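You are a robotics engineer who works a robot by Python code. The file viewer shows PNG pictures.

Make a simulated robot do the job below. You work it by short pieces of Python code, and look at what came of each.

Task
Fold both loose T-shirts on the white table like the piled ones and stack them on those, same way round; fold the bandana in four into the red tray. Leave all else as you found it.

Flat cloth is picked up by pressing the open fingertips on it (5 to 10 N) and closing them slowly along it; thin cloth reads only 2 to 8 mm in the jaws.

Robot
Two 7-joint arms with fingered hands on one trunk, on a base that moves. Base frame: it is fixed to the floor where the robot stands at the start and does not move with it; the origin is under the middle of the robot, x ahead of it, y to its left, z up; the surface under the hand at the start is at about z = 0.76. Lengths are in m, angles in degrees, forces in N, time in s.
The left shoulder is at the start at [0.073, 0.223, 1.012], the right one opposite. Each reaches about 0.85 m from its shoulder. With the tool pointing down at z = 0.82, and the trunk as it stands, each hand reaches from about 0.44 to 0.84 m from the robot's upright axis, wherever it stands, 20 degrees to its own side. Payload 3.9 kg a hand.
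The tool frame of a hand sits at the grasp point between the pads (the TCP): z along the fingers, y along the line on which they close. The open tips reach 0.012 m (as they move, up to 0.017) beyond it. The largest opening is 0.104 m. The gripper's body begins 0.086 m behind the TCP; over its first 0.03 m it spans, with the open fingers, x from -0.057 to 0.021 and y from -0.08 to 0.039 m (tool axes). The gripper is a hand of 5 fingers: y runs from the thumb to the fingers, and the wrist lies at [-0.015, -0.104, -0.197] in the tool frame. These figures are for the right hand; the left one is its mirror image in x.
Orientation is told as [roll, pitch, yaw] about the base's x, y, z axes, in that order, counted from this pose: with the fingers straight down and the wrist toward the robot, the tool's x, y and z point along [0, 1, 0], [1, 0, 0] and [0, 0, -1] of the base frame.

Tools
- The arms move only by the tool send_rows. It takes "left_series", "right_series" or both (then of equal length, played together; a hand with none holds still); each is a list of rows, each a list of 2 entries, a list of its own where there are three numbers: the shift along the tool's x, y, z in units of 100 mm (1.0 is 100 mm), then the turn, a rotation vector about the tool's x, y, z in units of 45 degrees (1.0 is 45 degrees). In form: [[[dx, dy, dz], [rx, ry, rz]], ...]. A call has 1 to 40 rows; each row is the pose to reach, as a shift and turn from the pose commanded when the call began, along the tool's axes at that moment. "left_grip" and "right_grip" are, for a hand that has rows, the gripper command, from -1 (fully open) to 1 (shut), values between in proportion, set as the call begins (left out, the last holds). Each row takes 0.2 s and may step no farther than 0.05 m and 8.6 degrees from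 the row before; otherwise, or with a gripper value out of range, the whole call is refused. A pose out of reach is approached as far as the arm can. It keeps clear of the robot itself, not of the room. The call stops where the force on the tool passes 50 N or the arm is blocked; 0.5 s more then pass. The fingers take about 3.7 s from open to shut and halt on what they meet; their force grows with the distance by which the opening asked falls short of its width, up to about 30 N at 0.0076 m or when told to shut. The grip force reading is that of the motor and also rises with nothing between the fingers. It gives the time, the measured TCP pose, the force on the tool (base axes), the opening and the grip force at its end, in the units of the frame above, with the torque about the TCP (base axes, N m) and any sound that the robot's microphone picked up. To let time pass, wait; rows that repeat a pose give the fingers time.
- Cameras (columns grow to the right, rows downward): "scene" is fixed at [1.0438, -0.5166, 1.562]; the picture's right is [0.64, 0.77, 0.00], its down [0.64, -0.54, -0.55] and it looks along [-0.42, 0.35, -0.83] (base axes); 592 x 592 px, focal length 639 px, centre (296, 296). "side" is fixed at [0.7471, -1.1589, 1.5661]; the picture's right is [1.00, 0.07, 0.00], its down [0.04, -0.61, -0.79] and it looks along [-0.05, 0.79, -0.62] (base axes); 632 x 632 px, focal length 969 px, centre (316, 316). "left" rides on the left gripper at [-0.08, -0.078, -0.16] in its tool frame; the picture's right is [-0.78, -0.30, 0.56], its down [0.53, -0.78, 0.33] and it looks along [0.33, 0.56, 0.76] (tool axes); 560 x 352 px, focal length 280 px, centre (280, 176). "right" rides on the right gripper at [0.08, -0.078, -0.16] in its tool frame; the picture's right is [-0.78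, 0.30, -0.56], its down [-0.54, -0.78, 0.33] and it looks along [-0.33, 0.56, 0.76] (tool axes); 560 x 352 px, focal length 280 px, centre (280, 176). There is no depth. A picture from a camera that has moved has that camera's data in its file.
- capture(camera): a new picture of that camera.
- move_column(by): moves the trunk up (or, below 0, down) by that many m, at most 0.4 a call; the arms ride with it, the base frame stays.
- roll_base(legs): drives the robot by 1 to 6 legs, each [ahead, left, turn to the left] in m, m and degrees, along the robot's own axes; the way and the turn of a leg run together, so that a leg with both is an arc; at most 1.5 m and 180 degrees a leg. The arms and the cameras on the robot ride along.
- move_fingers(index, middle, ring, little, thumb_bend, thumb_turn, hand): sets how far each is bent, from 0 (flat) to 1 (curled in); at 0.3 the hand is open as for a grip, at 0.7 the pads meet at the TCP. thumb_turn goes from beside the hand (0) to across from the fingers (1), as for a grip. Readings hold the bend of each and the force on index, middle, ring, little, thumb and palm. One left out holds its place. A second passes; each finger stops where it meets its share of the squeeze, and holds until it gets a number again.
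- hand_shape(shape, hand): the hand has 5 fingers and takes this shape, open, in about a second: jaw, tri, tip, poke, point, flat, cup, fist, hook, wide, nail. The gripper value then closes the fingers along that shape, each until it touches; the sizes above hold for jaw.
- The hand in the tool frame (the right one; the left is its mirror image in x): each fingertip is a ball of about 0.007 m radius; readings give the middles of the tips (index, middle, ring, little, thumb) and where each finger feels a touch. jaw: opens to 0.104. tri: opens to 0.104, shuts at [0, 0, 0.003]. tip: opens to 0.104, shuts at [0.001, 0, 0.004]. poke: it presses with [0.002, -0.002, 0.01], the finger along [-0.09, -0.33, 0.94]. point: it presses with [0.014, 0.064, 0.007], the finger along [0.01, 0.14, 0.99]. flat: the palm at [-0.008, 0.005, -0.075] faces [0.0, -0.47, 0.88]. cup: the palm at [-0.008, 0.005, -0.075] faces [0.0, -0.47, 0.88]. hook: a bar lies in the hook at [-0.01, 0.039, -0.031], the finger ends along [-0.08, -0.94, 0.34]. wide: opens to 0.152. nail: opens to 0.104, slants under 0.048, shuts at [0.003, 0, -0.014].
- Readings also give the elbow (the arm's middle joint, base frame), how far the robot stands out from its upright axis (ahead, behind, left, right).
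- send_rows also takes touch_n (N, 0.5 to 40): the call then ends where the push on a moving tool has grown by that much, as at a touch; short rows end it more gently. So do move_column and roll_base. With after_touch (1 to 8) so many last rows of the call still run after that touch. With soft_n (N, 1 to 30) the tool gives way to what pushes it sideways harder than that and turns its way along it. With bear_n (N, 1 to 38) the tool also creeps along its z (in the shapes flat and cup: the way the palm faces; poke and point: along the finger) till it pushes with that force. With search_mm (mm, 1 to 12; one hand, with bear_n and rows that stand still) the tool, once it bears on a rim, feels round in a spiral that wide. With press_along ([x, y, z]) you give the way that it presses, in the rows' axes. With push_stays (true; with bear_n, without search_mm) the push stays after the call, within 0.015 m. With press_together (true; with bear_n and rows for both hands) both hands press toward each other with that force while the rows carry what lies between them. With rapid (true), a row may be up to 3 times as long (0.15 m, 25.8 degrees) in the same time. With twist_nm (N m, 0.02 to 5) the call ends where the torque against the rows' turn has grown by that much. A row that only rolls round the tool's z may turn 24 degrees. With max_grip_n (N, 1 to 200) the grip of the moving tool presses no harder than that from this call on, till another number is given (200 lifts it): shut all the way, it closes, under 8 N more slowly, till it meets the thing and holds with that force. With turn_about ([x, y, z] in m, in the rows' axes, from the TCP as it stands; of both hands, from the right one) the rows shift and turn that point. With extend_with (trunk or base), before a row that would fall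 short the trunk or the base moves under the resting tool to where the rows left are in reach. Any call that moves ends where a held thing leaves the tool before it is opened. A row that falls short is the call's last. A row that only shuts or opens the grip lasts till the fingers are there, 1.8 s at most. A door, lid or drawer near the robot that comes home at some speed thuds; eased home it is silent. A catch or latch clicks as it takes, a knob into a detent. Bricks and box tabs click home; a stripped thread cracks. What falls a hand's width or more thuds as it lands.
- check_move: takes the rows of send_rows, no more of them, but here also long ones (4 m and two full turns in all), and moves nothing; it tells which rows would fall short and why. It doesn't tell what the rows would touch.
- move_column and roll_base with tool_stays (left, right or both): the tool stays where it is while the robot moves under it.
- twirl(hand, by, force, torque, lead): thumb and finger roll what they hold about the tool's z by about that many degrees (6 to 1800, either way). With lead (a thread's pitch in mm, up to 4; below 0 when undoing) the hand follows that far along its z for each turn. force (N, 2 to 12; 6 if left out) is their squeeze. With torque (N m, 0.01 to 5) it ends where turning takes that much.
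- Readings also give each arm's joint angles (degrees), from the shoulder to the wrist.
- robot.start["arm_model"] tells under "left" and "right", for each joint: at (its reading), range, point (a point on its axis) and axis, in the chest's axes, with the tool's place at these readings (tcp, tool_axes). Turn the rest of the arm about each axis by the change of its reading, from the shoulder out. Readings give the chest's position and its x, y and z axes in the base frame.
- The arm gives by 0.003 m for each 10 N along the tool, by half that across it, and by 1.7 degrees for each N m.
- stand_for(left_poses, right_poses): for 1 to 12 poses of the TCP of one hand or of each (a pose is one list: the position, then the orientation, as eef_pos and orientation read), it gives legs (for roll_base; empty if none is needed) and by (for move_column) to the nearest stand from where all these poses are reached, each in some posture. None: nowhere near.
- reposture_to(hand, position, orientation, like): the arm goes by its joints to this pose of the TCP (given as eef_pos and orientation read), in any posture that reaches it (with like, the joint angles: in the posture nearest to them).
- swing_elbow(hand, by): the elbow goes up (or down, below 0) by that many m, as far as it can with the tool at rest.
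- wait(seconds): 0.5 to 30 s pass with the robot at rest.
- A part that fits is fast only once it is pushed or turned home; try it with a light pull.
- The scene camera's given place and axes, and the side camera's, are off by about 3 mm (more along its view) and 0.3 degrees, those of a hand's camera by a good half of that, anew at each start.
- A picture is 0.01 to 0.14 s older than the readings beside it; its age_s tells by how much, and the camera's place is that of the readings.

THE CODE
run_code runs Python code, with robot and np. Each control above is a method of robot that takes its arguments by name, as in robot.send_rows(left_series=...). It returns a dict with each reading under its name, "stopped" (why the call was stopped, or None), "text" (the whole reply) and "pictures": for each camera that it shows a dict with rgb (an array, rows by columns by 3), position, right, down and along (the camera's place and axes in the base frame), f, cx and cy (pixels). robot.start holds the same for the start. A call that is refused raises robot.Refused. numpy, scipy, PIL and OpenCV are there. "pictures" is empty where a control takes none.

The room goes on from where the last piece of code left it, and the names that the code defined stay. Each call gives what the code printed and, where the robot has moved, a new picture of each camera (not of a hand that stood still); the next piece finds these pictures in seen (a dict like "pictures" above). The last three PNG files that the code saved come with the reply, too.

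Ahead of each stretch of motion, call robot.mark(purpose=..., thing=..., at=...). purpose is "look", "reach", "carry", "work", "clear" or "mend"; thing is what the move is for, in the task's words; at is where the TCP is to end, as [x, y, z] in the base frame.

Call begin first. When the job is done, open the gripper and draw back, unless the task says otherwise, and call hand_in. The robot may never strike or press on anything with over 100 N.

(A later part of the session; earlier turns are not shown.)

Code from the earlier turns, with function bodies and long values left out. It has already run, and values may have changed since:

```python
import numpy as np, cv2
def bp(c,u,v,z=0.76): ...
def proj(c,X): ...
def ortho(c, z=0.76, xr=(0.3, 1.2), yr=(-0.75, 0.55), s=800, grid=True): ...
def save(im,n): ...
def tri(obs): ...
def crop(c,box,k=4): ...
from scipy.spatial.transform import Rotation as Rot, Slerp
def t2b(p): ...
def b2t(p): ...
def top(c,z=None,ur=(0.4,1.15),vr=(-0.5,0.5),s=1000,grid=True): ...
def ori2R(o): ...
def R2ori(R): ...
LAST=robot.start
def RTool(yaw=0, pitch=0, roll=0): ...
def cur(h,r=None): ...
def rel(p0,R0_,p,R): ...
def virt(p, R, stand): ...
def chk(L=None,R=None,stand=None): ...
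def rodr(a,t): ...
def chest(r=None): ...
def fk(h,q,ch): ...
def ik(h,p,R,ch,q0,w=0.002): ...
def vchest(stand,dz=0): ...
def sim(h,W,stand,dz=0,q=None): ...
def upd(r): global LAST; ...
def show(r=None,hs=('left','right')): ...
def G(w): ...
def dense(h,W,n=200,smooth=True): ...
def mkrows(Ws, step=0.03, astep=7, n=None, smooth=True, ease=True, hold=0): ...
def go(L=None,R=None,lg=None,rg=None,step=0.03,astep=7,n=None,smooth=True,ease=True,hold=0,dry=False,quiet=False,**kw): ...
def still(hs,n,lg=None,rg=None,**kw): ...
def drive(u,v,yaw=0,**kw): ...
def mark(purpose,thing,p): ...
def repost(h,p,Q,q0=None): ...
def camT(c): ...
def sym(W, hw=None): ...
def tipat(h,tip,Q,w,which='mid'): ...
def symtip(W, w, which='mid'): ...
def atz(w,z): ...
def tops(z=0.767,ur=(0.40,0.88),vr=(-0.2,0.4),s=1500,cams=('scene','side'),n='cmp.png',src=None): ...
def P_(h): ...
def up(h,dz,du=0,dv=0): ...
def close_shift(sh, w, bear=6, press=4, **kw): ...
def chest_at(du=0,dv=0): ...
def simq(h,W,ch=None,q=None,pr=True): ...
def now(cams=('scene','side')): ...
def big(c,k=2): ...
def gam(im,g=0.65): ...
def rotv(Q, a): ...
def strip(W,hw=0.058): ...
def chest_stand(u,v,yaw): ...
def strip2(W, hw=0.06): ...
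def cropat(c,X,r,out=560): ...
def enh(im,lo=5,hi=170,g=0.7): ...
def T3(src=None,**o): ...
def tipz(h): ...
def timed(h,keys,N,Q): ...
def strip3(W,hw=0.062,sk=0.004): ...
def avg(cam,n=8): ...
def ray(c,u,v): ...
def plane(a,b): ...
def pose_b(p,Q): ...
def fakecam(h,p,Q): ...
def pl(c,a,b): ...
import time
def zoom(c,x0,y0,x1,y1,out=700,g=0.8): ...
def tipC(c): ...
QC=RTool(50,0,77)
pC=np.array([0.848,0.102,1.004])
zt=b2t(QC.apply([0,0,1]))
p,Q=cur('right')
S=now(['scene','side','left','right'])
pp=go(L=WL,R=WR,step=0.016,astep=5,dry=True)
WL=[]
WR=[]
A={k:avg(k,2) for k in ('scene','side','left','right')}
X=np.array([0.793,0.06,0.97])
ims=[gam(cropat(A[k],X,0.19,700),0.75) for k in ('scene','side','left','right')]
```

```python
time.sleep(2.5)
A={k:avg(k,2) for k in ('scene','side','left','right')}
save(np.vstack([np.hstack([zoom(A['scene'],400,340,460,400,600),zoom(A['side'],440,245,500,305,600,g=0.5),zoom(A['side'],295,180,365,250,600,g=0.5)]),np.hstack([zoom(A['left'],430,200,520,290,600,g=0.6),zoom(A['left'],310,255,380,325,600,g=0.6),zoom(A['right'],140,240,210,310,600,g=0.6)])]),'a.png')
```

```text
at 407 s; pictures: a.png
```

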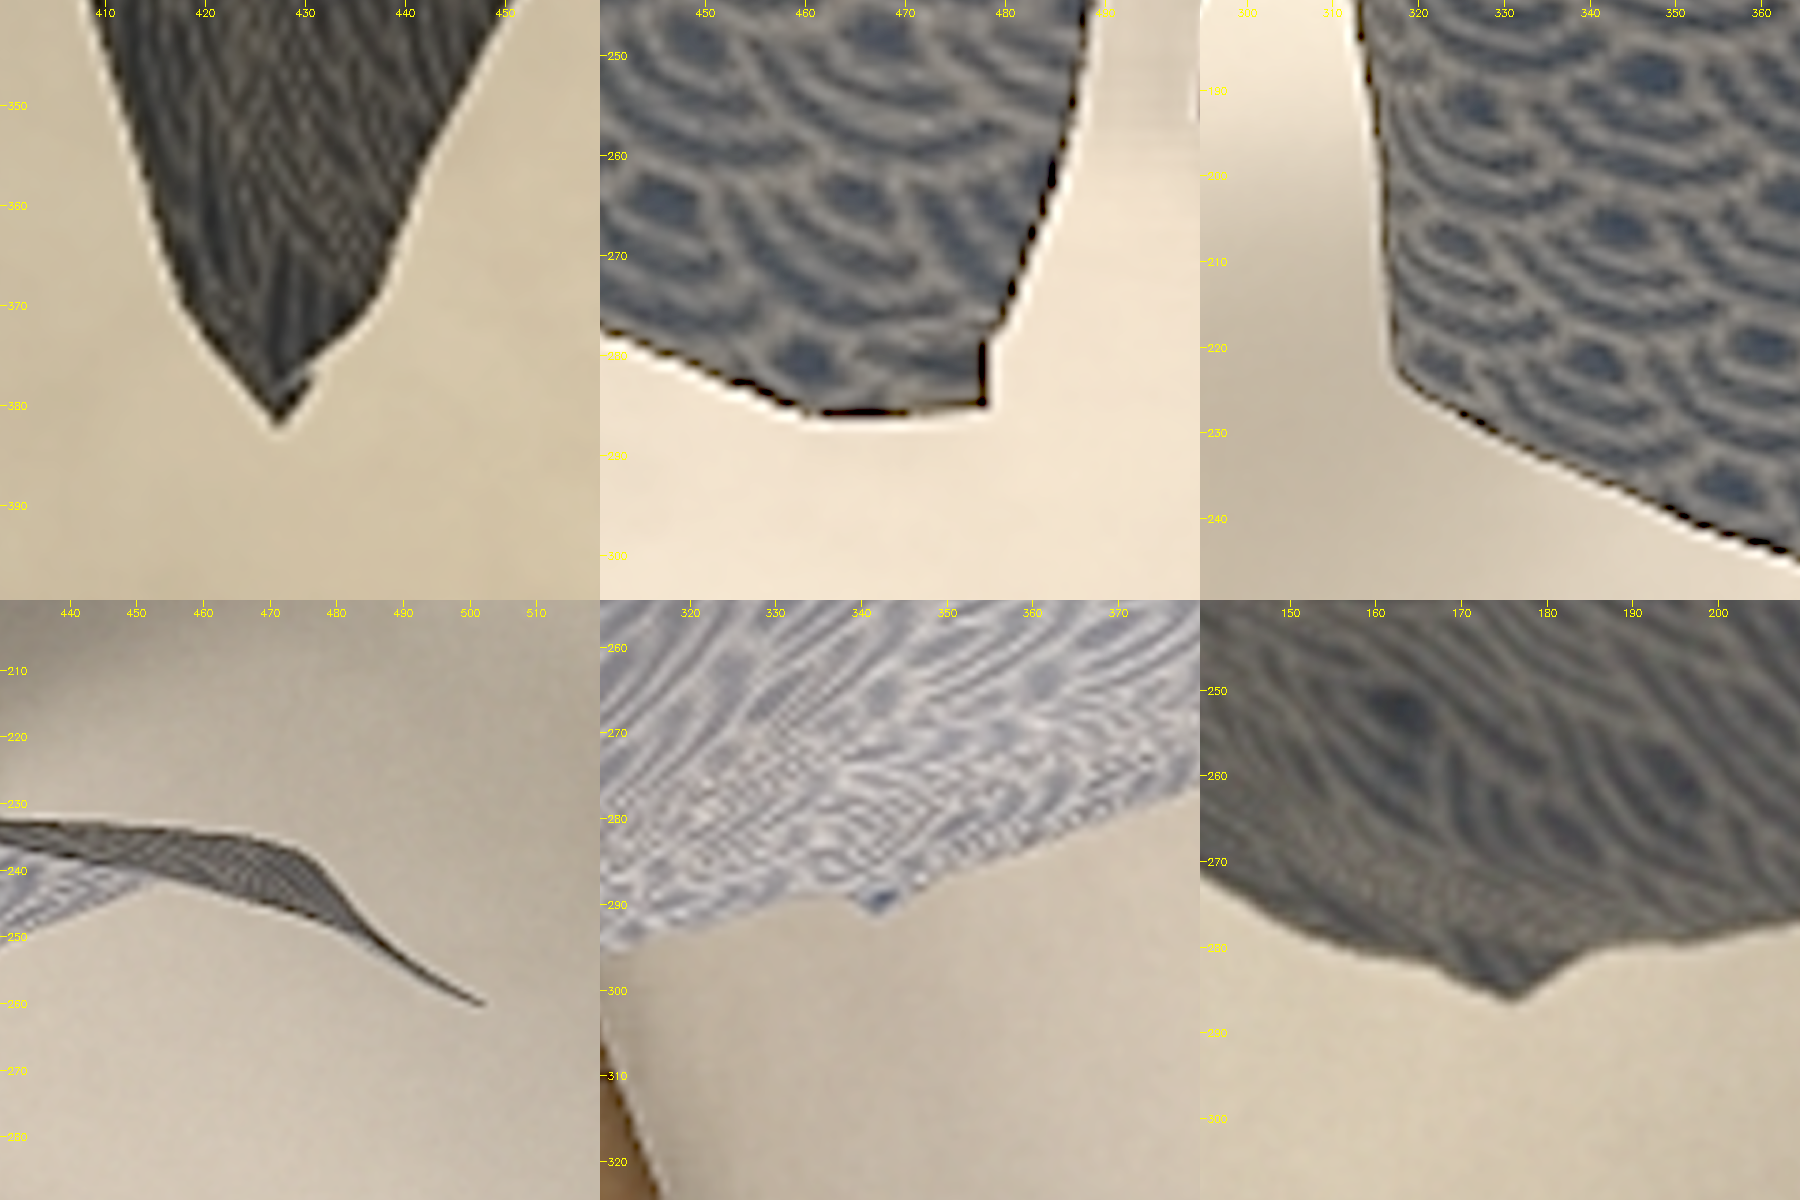

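```python
a=T3(A,side=(317.5,223.5),left=(502,260))
b=T3(A,scene=(427,382),side=(462,286),right=(176,286))
b2=T3(A,scene=(431,376),side=(478,285),left=(342,291))
b3=T3(A,scene=(437,369),side=(479,277))
b4=T3(A,scene=(427,382),side=(478,285),right=(176,286))
print(np.linalg.norm(a-b2),np.linalg.norm(a-b4),np.linalg.norm(a-P_('left')),np.linalg.norm(b2-P_('right')))
for h,uv in (('left',(502,260)),):
    c=camT(A[h]);print([ (z,bp(c,*uv,z).round(3)) for z in (0.83,0.85,0.87)])
print(T3(A,scene=(374,238),side=(317.5,223.5)))
```

```text
[0.669 0.116 0.843] [[3.8, -1.1], [2.8, -4.5]]
[0.895 0.022 0.848] [[-3.6, -0.7], [12.6, -1.6], [-9.8, -0.9]]
[0.898 0.031 0.849] [[-0.2, 4.0], [-0.0, -4.5], [1.7, -1.3]]
[0.893 0.046 0.847] [[1.0, 3.8], [-3.1, -2.2]]
[0.902 0.022 0.852] [[-0.2, 2.5], [2.3, -2.1], [-3.8, -0.1]]
0.24426876031482692 0.25141250570893453 0.254178670675363 0.24651119341614725
[(0.83, array([0.678, 0.116, 0.83 ])), (0.85, array([0.671, 0.12 , 0.85 ])), (0.87, array([0.664, 0.124, 0.87 ]))]
[0.676 0.084 0.858] [[-0.7, -3.1], [2.4, 2.3]]
[0.67553704 0.08443849 0.85836495]
at 407 s; pictures: none, as the robot has not moved
```

```python
AZ=-14;e1=np.array([np.cos(np.radians(AZ)),np.sin(np.radians(AZ)),0]);n1=np.array([-e1[1],e1[0],0])
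M0=np.array([0.790,0.020,0])
def side_(W,h=0.120,kr=1.0):
    # n offset, z, lean of the hands' tops toward +n
    L=[];R=[]
    for d,z,t in W:
        m=M0+d*n1+[0,0,z]
        L.append((m-h*e1,RTool(AZ-86,t+2,26)));R.append((m+h*e1,RTool(AZ+88,-t*kr+2,3)))
    return dict(L=L,R=R)
W1=[(0.0,1.022,0),(-0.010,0.998,-4),(-0.06,0.966,-10),(-0.11,0.927,-10),(-0.133,0.897,-3)]
W2=[(-0.115,0.877,10),(-0.08,0.851,22),(-0.046,0.818,30),(-0.022,0.792,34),(-0.014,0.784,35)]
k=side_(W1+W2,kr=0.85)
_=simq('left',k['L']);_=simq('right',k['R'])
```

```text
left [0.674 0.049 1.022] [ 96  43 -64 133  91 -66 -15] err 0.000 0.0 elbow [0.61 0.45 1.1 ] wrist [0.62 0.17 1.2 ]
left [0.671 0.039 0.998] [ 98  40 -70 133  86 -67 -12] err 0.000 0.0 elbow [0.63 0.44 1.1 ] wrist [0.62 0.15 1.19]
left [ 0.659 -0.009  0.966] [102  27 -79 131  77 -69  -2] err 0.000 0.0 elbow [0.66 0.37 1.12] wrist [0.6  0.08 1.16]
left [ 0.647 -0.058  0.927] [ 99  17 -85 128  67 -68   6] err 0.000 0.0 elbow [0.68 0.32 1.11] wrist [0.59 0.03 1.12]
left [ 0.641 -0.08   0.897] [ 91  17 -87 129  55 -63   9] err 0.000 0.0 elbow [0.68 0.32 1.06] wrist [0.59 0.03 1.08]
left [ 0.646 -0.063  0.877] [ 78  29 -85 133  46 -51   5] err 0.000 0.0 elbow [0.64 0.39 1.  ] wrist [0.6  0.09 1.04]
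left [ 0.654 -0.029  0.851] [ 67  43 -85 133  44 -29  -4] err 0.000 0.0 elbow [0.58 0.45 0.97] wrist [0.61 0.15 0.98]
left [0.662 0.004 0.818] [ 67  52 -95 127  48  -7 -12] err 0.000 0.0 elbow [0.55 0.49 0.98] wrist [0.62 0.2  0.92]
left [0.668 0.028 0.792] [  71   54 -105  122   37    8   -3] err 0.000 0.0 elbow [0.55 0.5  0.99] wrist [0.63 0.23 0.88]
left [0.67  0.035 0.784] [  68   55 -104  120   29   11    4] err 0.000 0.0 elbow [0.54 0.5  0.99] wrist [0.63 0.24 0.87]
right [ 0.906 -0.009  1.022] [ 97  19 -64  63 100 -80 -29] err 0.000 0.0 elbow [ 0.68 -0.29  1.1 ] wrist [ 0.9  -0.12  1.21]
right [ 0.904 -0.019  0.998] [ 93  24 -65  68 102 -75 -31] err 0.000 0.0 elbow [ 0.67 -0.32  1.08] wrist [ 0.89 -0.14  1.18]
right [ 0.892 -0.067  0.966] [ 85  33 -61  77 104 -72 -35] err 0.000 0.0 elbow [ 0.64 -0.37  1.05] wrist [ 0.88 -0.21  1.14]
right [ 0.88  -0.116  0.927] [ 79  40 -59  80 105 -71 -41] err 0.000 0.0 elbow [ 0.61 -0.4   1.02] wrist [ 0.87 -0.26  1.1 ]
right [ 0.874 -0.138  0.897] [ 79  42 -62  80 103 -73 -41] err 0.000 0.0 elbow [ 0.61 -0.41  1.02] wrist [ 0.87 -0.26  1.08]
right [ 0.879 -0.121  0.877] [ 85  35 -72  76  98 -75 -36] err 0.000 0.0 elbow [ 0.63 -0.38  1.04] wrist [ 0.88 -0.21  1.08]
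right [ 0.887 -0.087  0.851] [ 90  25 -81  69  95 -77 -31] err 0.000 0.0 elbow [ 0.66 -0.32  1.06] wrist [ 0.9  -0.14  1.07]
right [ 0.895 -0.054  0.818] [ 90  15 -87  58  93 -77 -31] err 0.000 0.0 elbow [ 0.68 -0.27  1.06] wrist [ 0.91 -0.08  1.04]
right [ 0.901 -0.03   0.792] [ 89   7 -89  49  92 -77 -32] err 0.000 0.0 elbow [ 0.68 -0.22  1.05] wrist [ 0.92 -0.04  1.01]
right [ 0.903 -0.023  0.784] [ 88   5 -89  45  91 -77 -33] err 0.000 0.0 elbow [ 0.68 -0.21  1.04] wrist [ 0.93 -0.03  1.01]
at 407 s; pictures: none, as the robot has not moved
```

```python
mark('work','bandana: lay its lower half on the table',M0-0.133*n1+[0,0,0.897])
go(**side_([(0.0,1.07,0),(0.0,1.018,0)]),step=0.008,hold=2,quiet=True)
go(**side_(W1[1:],kr=0.85),step=0.014,astep=5)
S=now(['scene','side','left','right'])
save(np.hstack([gam(top(S[k],0.765,(0.62,0.98),(-0.2,0.14),1500),0.75) for k in ('scene','side','left')]),'cmp.png')
```

```text
t 414.2 stopped None base [0.319 0.024] -0.2 chest z 1.0959
  left [ 0.6418 -0.0803  0.8972] ori [ 25.9   1.1 -99.9] F [-0.3  0.3 -0.2] w 0.0 gf 13.8 ff [0.0, 0.0, 0.0, 0.0, 0.0, 0.0] q [ 87  17 -83 129  55 -67   7]
  right [ 0.874  -0.1385  0.8981] ori [ 3.1 -4.4 73.6] F [ 0.5  0.5 -0.5] w 0.0 gf 13.8 ff [0.0, 0.0, 0.0, 0.1, 0.0, 0.0] q [ 73  39 -51  81  96 -78 -39]
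  > left joints allow a turn about the tool's z of: [170.0, -70.0]
  > right joints allow a turn about the tool's z of: [220.0, -80.0]
at 414 s; pictures: scene, right, left, side, cmp.png
```

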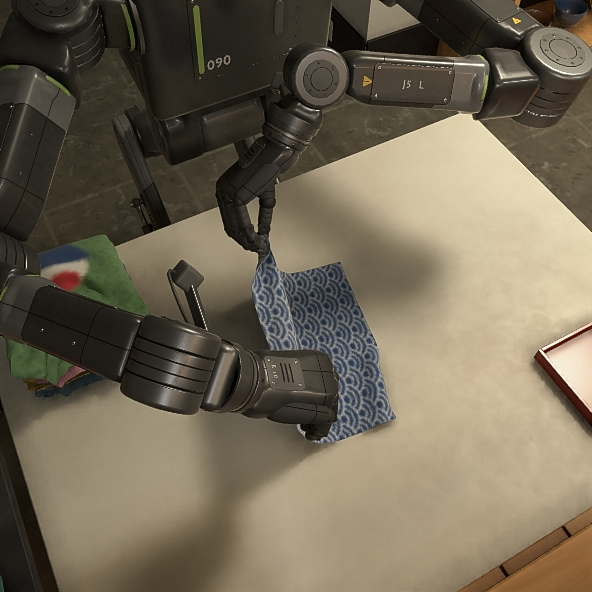

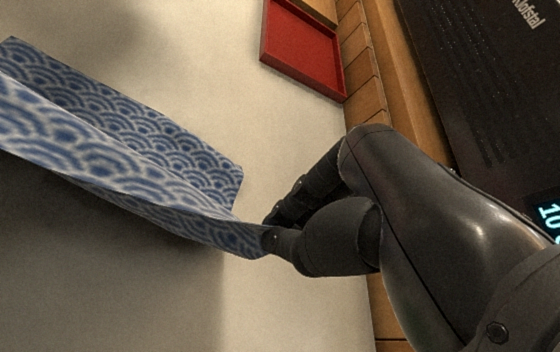

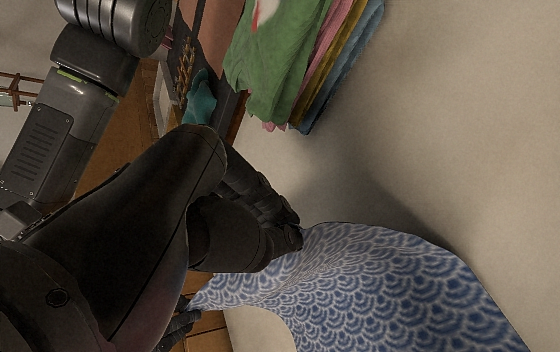

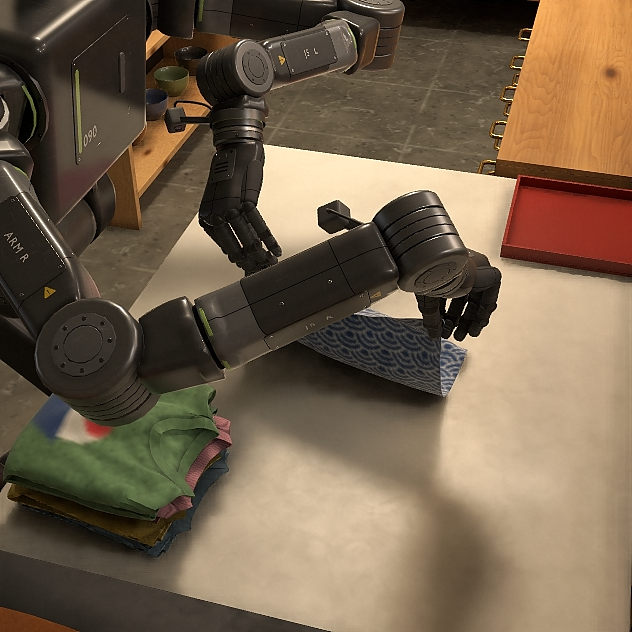

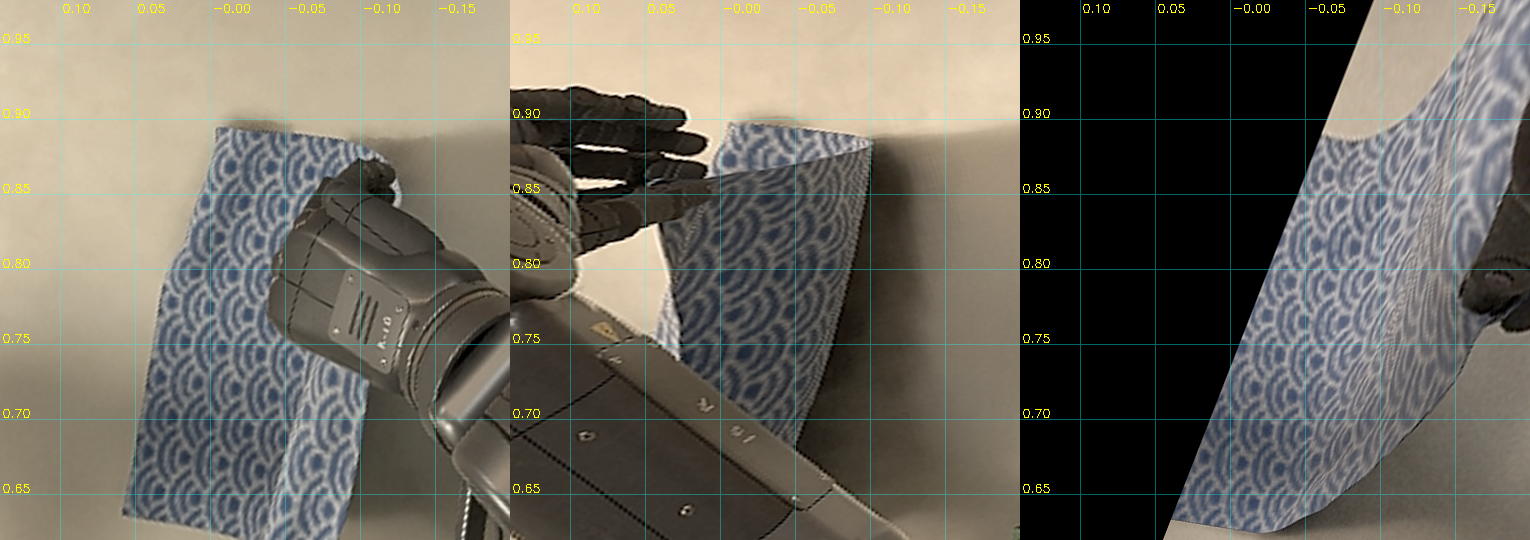

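```python
A={k:avg(k,4) for k in ('scene','side','left','right')}
save(np.hstack([gam(top(A[k],0.764,(0.58,0.94),(-0.16,0.09),2400),0.75) for k in ('scene','left','right')]),'cmp.png')
save(np.hstack([zoom(A['scene'],230,215,370,355,800),zoom(A['left'],270,190,560,352,1000)[:800]]),'a.png')
```

```text
at 417 s; pictures: cmp.png, a.png
```

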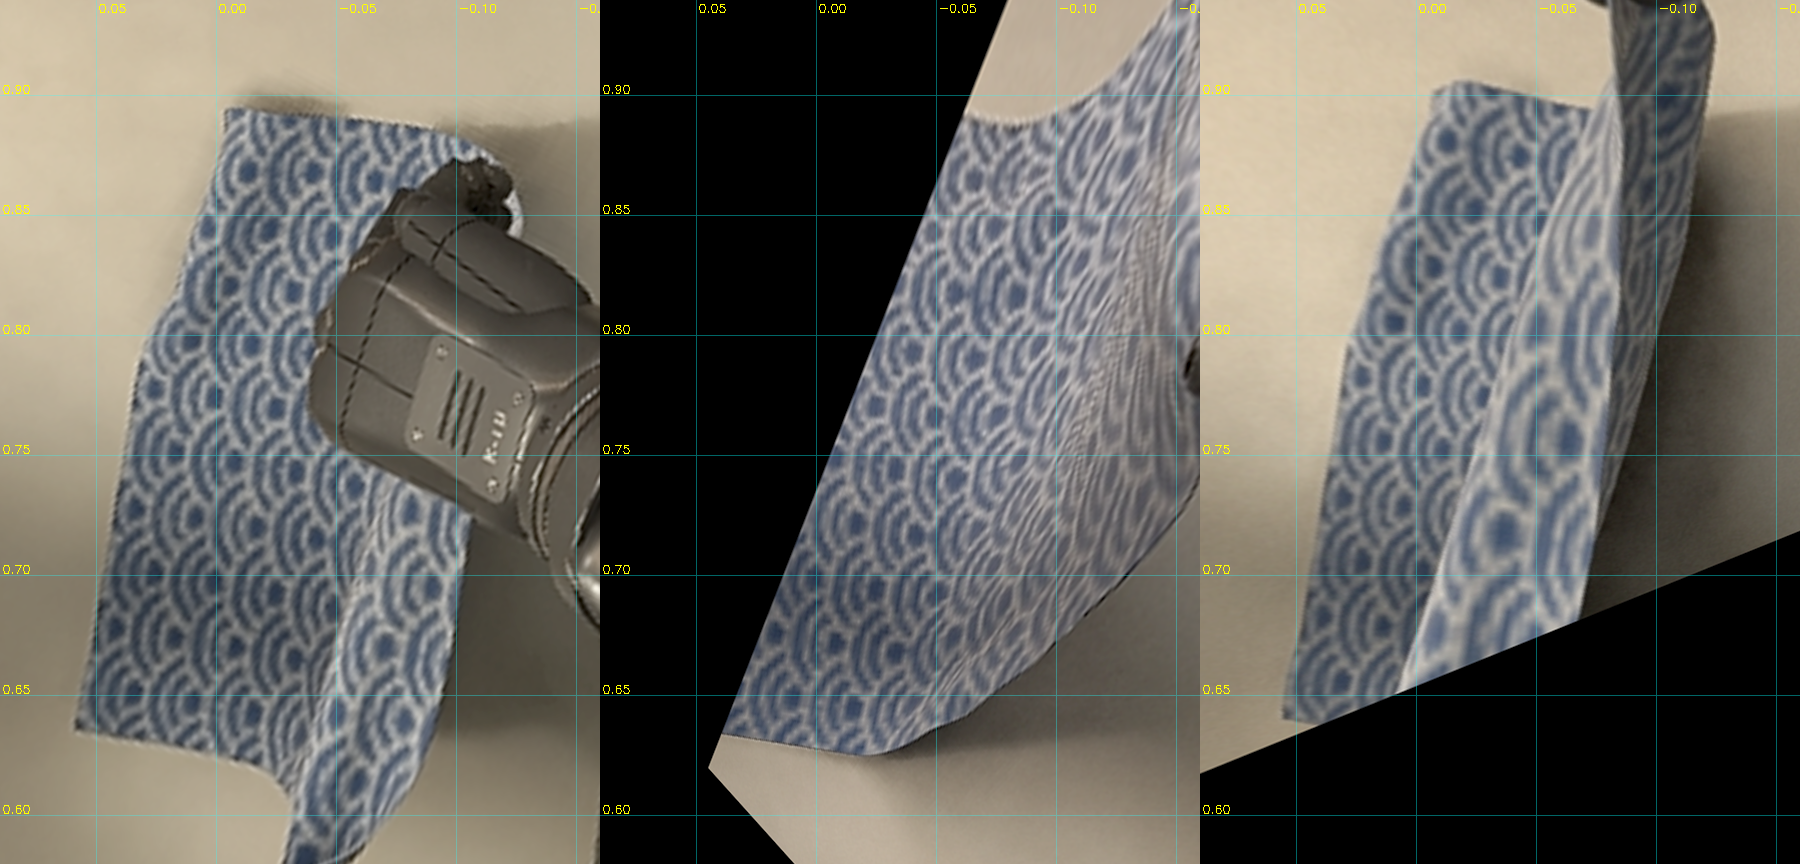

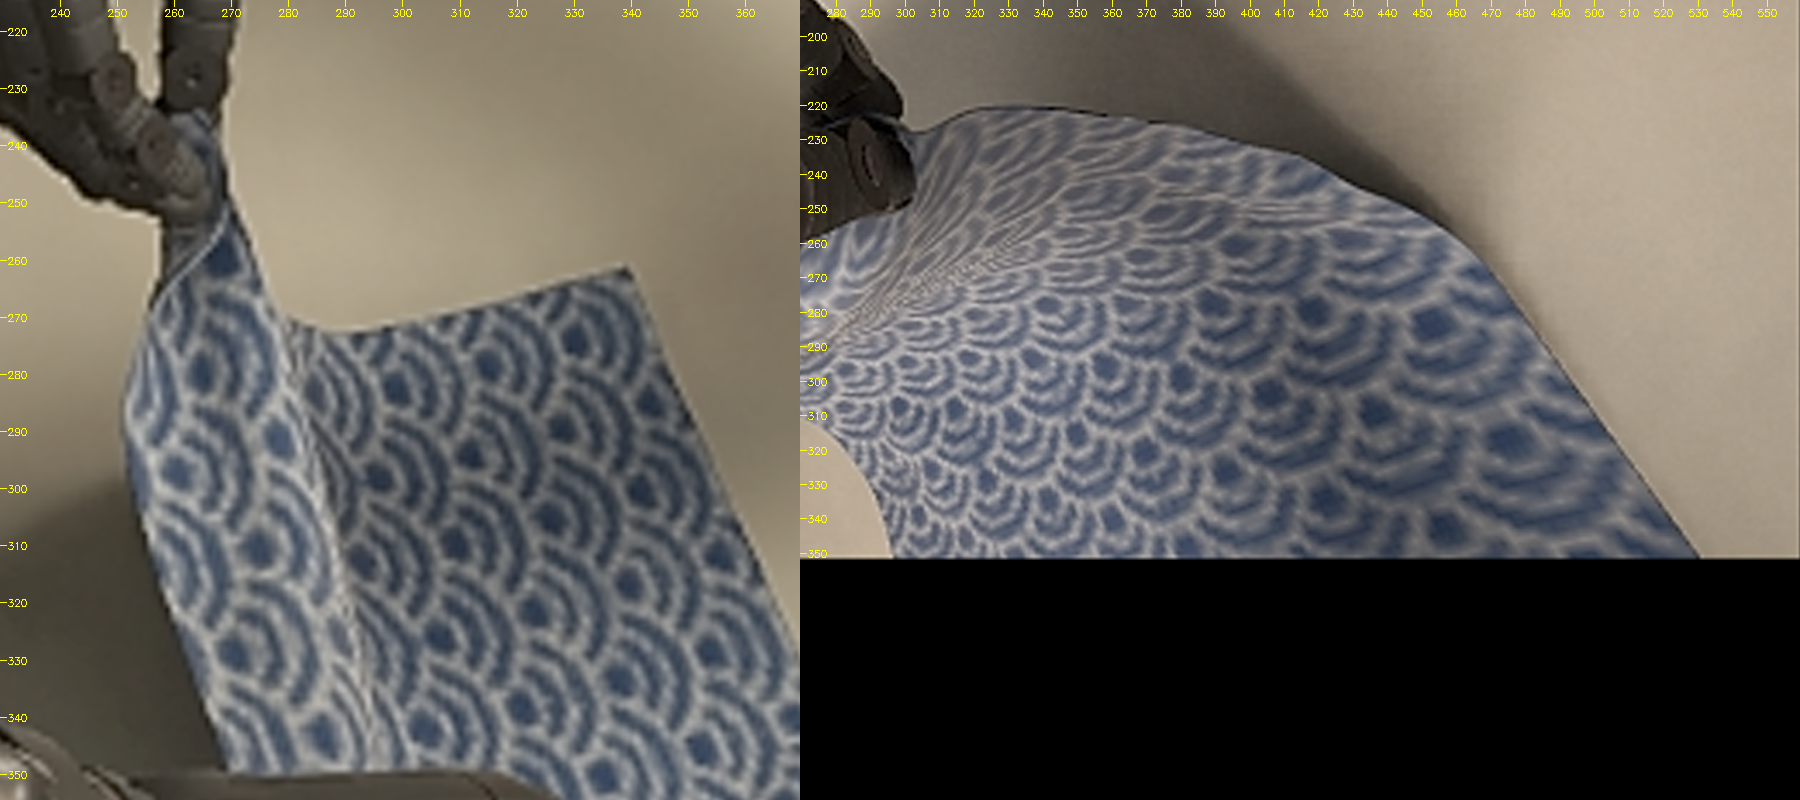

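```python
AZ=-12.6;e1=np.array([np.cos(np.radians(AZ)),np.sin(np.radians(AZ)),0]);n1=np.array([-e1[1],e1[0],0])
M0=np.array([0.768,0.027,0])
def side2(W,h=0.1205):
    L=[];R=[]
    for d,z,t,ro in W:
        m=M0+d*n1+[0,0,z]
        L.append((m-h*e1,RTool(AZ-87,t,ro)));R.append((m+h*e1,RTool(AZ+89,-t*0.9,3)))
    return dict(L=L,R=R)
k=side2([(-0.117,0.878,10,23),(-0.082,0.850,20,20),(-0.050,0.818,28,17),(-0.028,0.795,32,15),(-0.019,0.788,33,14)])
_=simq('left',k['L']);_=simq('right',k['R'])
mark('work','bandana: fold it in half',M0-0.019*n1+[0,0,0.788])
go(**k,step=0.012,astep=4)
A={k:avg(k,3) for k in ('scene','side','left','right')}
save(np.hstack([gam(top(A[k],0.766,(0.58,0.94),(-0.16,0.09),1900),0.75) for k in ('scene','side','left','right')]),'cmp.png')
```

```text
left [ 0.625 -0.061  0.878] [ 76  27 -82 135  49 -57   5] err 0.000 0.0 elbow [0.64 0.38 0.99] wrist [0.59 0.08 1.04]
left [ 0.633 -0.027  0.85 ] [ 68  42 -82 134  53 -37  -7] err 0.000 0.0 elbow [0.59 0.44 0.97] wrist [0.61 0.14 0.99]
left [0.639 0.004 0.818] [ 62  51 -84 129  78 -21 -36] err 0.000 0.0 elbow [0.55 0.48 0.97] wrist [0.63 0.19 0.94]
left [0.644 0.026 0.795] [ 46  53 -71 123 102 -26 -66] err 0.000 0.0 elbow [0.51 0.49 0.93] wrist [0.64 0.22 0.9 ]
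left [0.646 0.035 0.788] [ 40  52 -63 121 106 -31 -72] err 0.000 0.0 elbow [0.49 0.49 0.92] wrist [0.65 0.23 0.89]
right [ 0.86  -0.113  0.878] [ 83  35 -69  80  94 -79 -33] err 0.000 0.0 elbow [ 0.63 -0.37  1.03] wrist [ 0.87 -0.19  1.09]
right [ 0.868 -0.079  0.85 ] [ 89  26 -81  73  93 -78 -29] err 0.000 0.0 elbow [ 0.66 -0.33  1.05] wrist [ 0.88 -0.12  1.07]
right [ 0.875 -0.048  0.818] [ 90  16 -88  64  92 -78 -28] err 0.000 0.0 elbow [ 0.68 -0.27  1.06] wrist [ 0.9  -0.06  1.04]
right [ 0.879 -0.027  0.795] [ 89   9 -91  56  92 -78 -29] err 0.000 0.0 elbow [ 0.68 -0.24  1.05] wrist [ 0.9  -0.03  1.02]
right [ 0.881 -0.018  0.788] [ 89   6 -92  52  91 -78 -30] err 0.000 0.0 elbow [ 0.69 -0.22  1.05] wrist [ 0.91 -0.02  1.01]
t 421.7 stopped None base [0.319 0.024] -0.2 chest z 1.0955
  left [0.6456 0.0346 0.7873] ori [ 13.9 -33.  -99.6] F [-0.1 -0.1  0.1] w 0.0 gf 14.6 ff [0.0, 0.0, 0.1, 0.1, 0.0, 0.0] q [ 57  55 -84 122 121 -20 -82]
  right [ 0.8812 -0.018   0.7873] ori [ 2.9 29.7 76.3] F [-0.7 -0.  -0.1] w 0.0 gf 13.9 ff [0.0, 0.0, 0.1, 0.0, 0.0, 0.1] q [ 81   6 -73  53  74 -87 -30]
  > left joints allow a turn about the tool's z of: [250.0, -80.0]
  > right joints allow a turn about the tool's z of: [130.0, -20.0]
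at 422 s; pictures: scene, right, left, side, cmp.png
```

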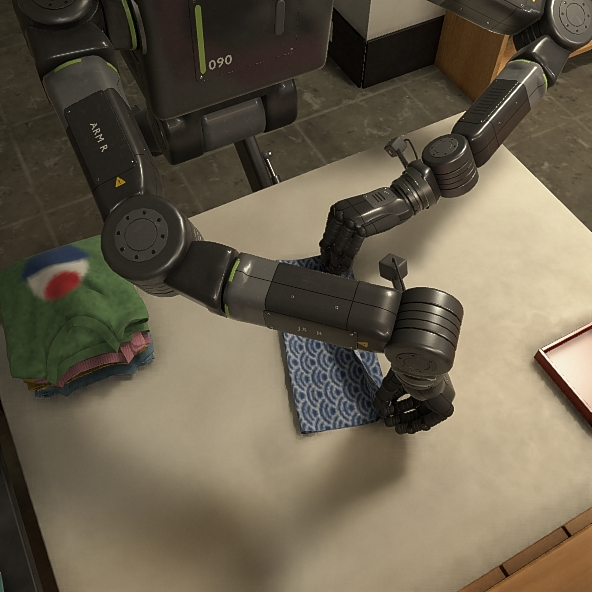

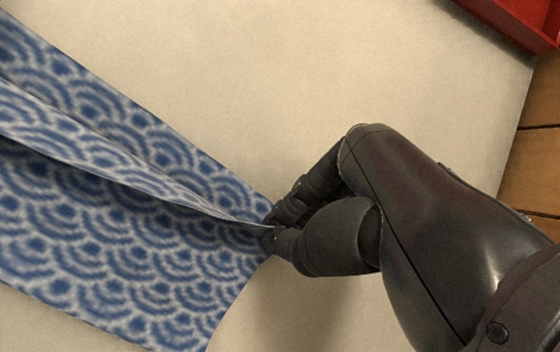

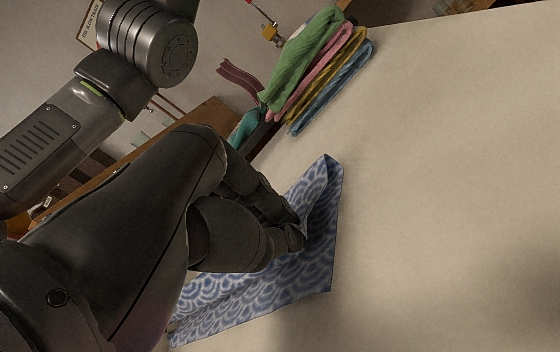

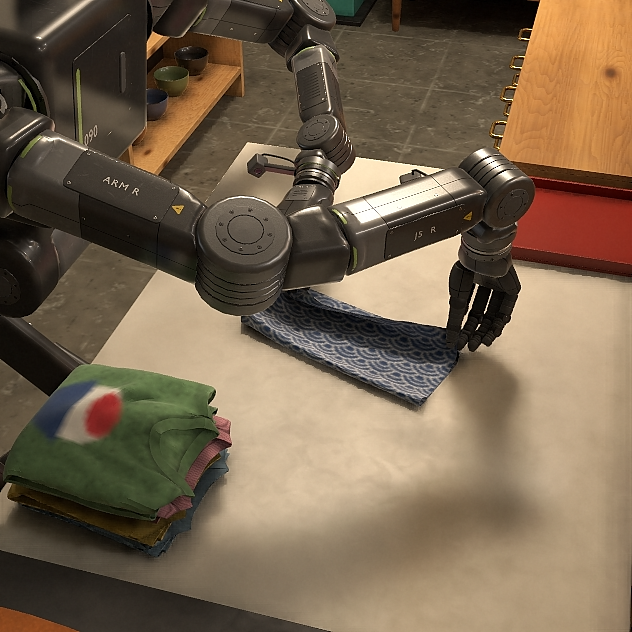

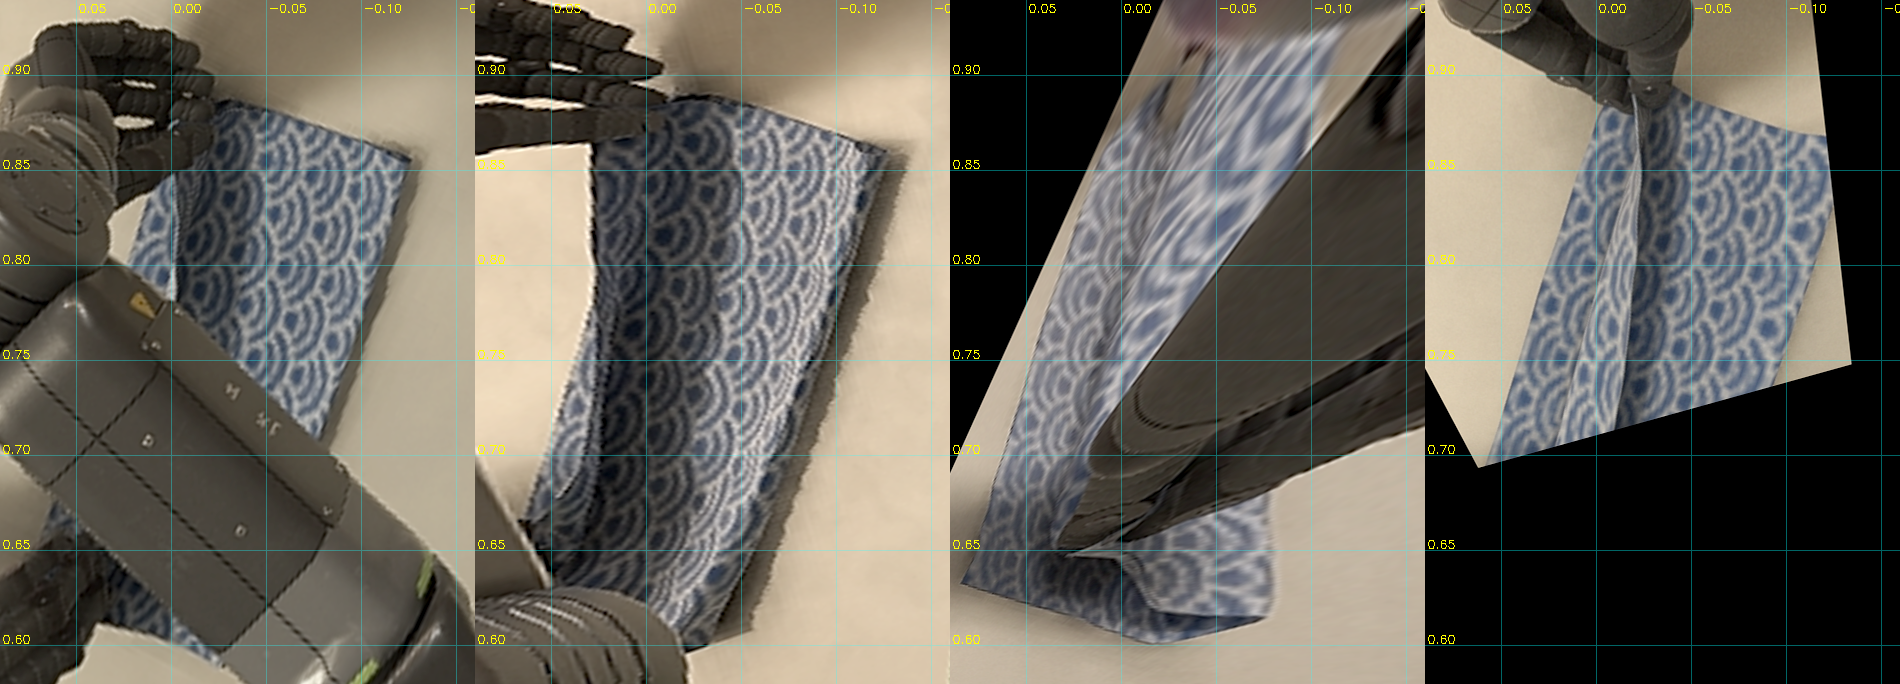

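```python
save(np.hstack([zoom(A['left'],230,140,400,310,800,g=0.65),zoom(A['right'],150,170,330,350,800,g=0.7)]),'a.png')
save(np.hstack([zoom(A['side'],230,270,350,390,800,g=0.6),zoom(A['side'],380,300,490,410,800,g=0.6)]),'b.png')
c=camT(A['left'])
for uv in ((331,292),(170,348),(342,168)): print(uv,bp(c,*uv,0.764).round(3))
T3(A,left=(327,154),side=(243,316),scene=(276,261))
T3(A,scene=(301,433),side=(421,405))
```

```text
(331, 292) [0.634 0.083 0.764]
(170, 348) [0.874 0.002 0.764]
(342, 168) [ 0.603 -0.025  0.764]
[ 0.603 -0.034  0.78 ] [[0.6, -1.5], [-0.8, -1.3], [0.7, 1.9]]
[ 0.859 -0.128  0.77 ] [[0.5, 1.9], [-1.8, -1.2]]
at 422 s; pictures: a.png, b.png
```

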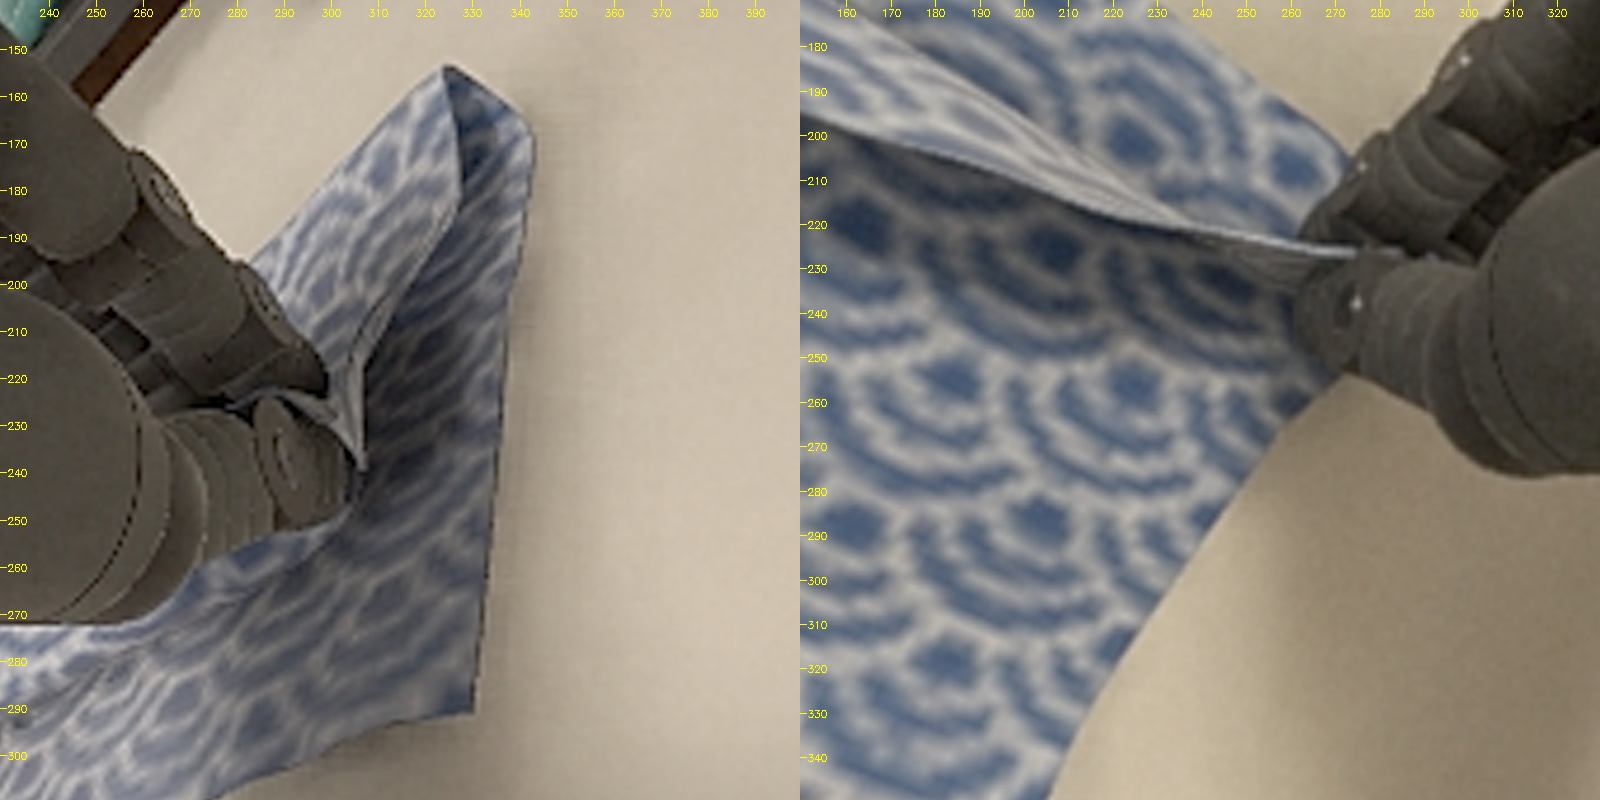

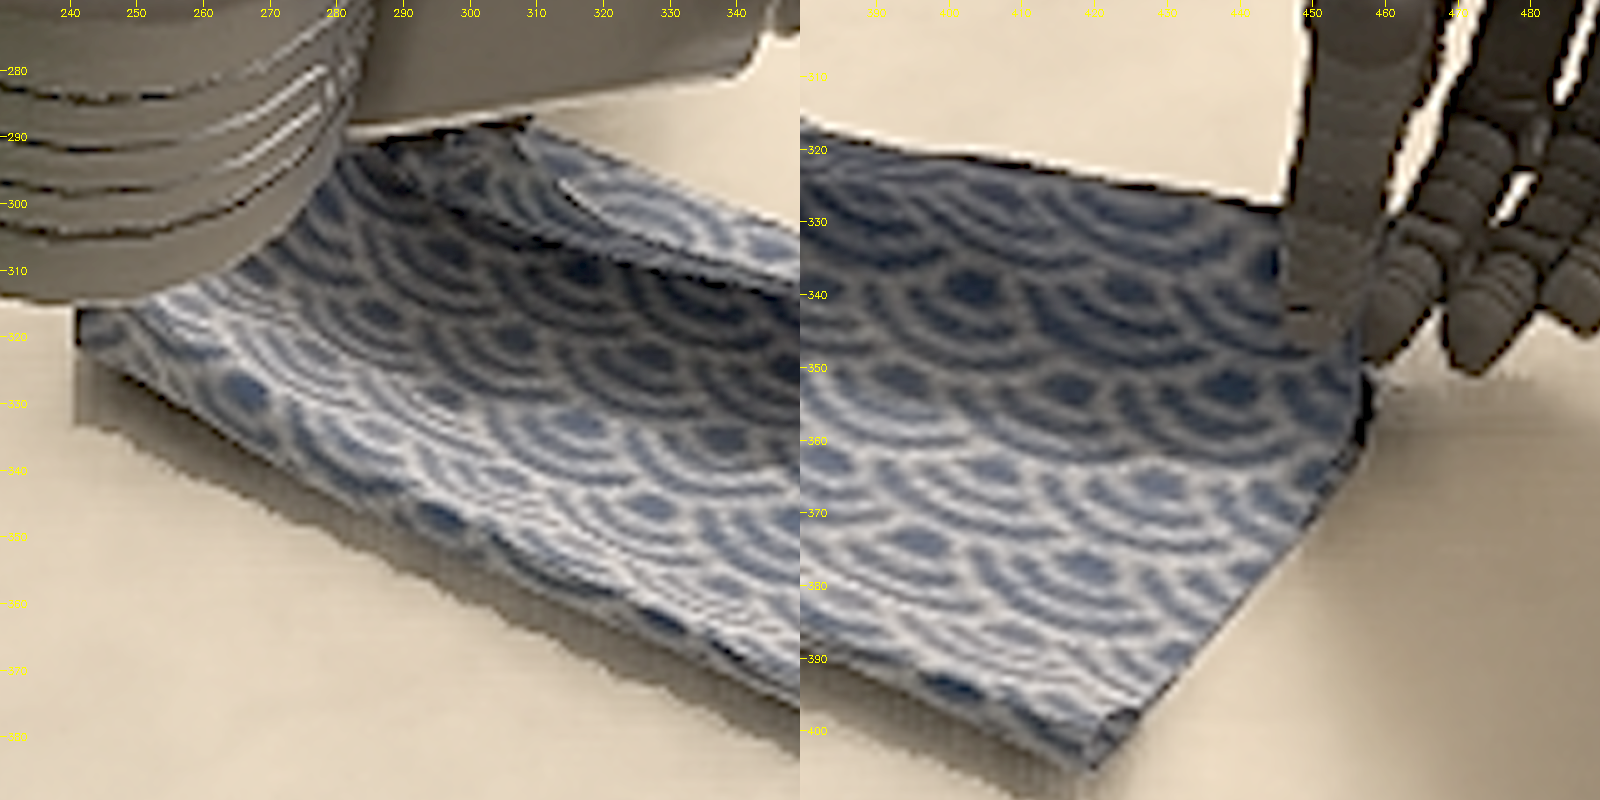

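```python
AZ=-16.5;e1=np.array([np.cos(np.radians(AZ)),np.sin(np.radians(AZ)),0]);n1=np.array([-e1[1],e1[0],0])
pl_=np.array([0.646,0.061,0.786]);pr_=np.array([0.881,-0.011,0.785])
print(np.linalg.norm(pl_-pr_),np.linalg.norm(P_('left')-P_('right')))
pr_=pr_-0.002*e1
WL=[(pl_,RTool(AZ-87,42,12))];WR=[(pr_,RTool(AZ+89,-40,2))]
_=simq('left',WL+[(pl_+0.04*n1,RTool(AZ-87,30,12))]);_=simq('right',WR+[(pr_+0.04*n1,RTool(AZ+89,-25,2))])
mark('work','bandana: lay the top edge on the lower one',(pl_+pr_)/2)
go(L=WL,R=WR,step=0.008,astep=3)
A={k:avg(k,2) for k in ('scene','side','left','right')}
save(np.hstack([gam(top(A[k],0.766,(0.58,0.94),(-0.16,0.11),1800),0.75) for k in ('scene','side','right')]),'cmp.png')
save(np.hstack([zoom(A['left'],200,110,400,310,800,g=0.65),zoom(A['side'],230,220,490,420,900,g=0.6)[:800]]),'a.png')
```

```text
0.2457844584183467 0.2414477169078226
left [0.646 0.061 0.786] [ 28  50 -49 112 126 -46 -92] err 0.000 0.0 elbow [0.46 0.48 0.89] wrist [0.67 0.27 0.86]
left [0.657 0.099 0.786] [ 29  53 -44 116 112 -51 -79] err 0.000 0.0 elbow [0.46 0.5  0.9 ] wrist [0.68 0.29 0.9 ]
right [ 0.879 -0.01   0.785] [ 87  -3 -89  40  83 -87 -28] err 0.000 0.0 elbow [ 0.68 -0.17  1.04] wrist [0.91 0.03 1.  ]
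right [0.89  0.028 0.785] [ 86   2 -86  48  87 -76 -27] err 0.000 0.0 elbow [ 0.68 -0.19  1.03] wrist [0.91 0.01 1.01]
t 423.5 stopped None base [0.319 0.024] -0.2 chest z 1.0963
  left [0.6467 0.0606 0.7862] ori [  12.   -42.5 -103.5] F [ 0.2 -0.1  0.1] w 0.0 gf 14.0 ff [0.0, 0.0, 0.0, 0.0, 0.0, 0.1] q [  42   55  -67  112  141  -38 -104]
  right [ 0.8791 -0.0109  0.7858] ori [ 1.7 40.2 72.5] F [-0.7  0.   0.3] w 0.0 gf 13.5 ff [0.0, 0.0, 0.1, 0.0, 0.0, 0.1] q [ 85  -3 -83  41  76 -90 -28]
  > left joints allow a turn about the tool's z of: [240.0, -90.0]
  > right joints allow a turn about the tool's z of: [110.0, -10.0]
at 424 s; pictures: scene, right, left, side, cmp.png, a.png
```

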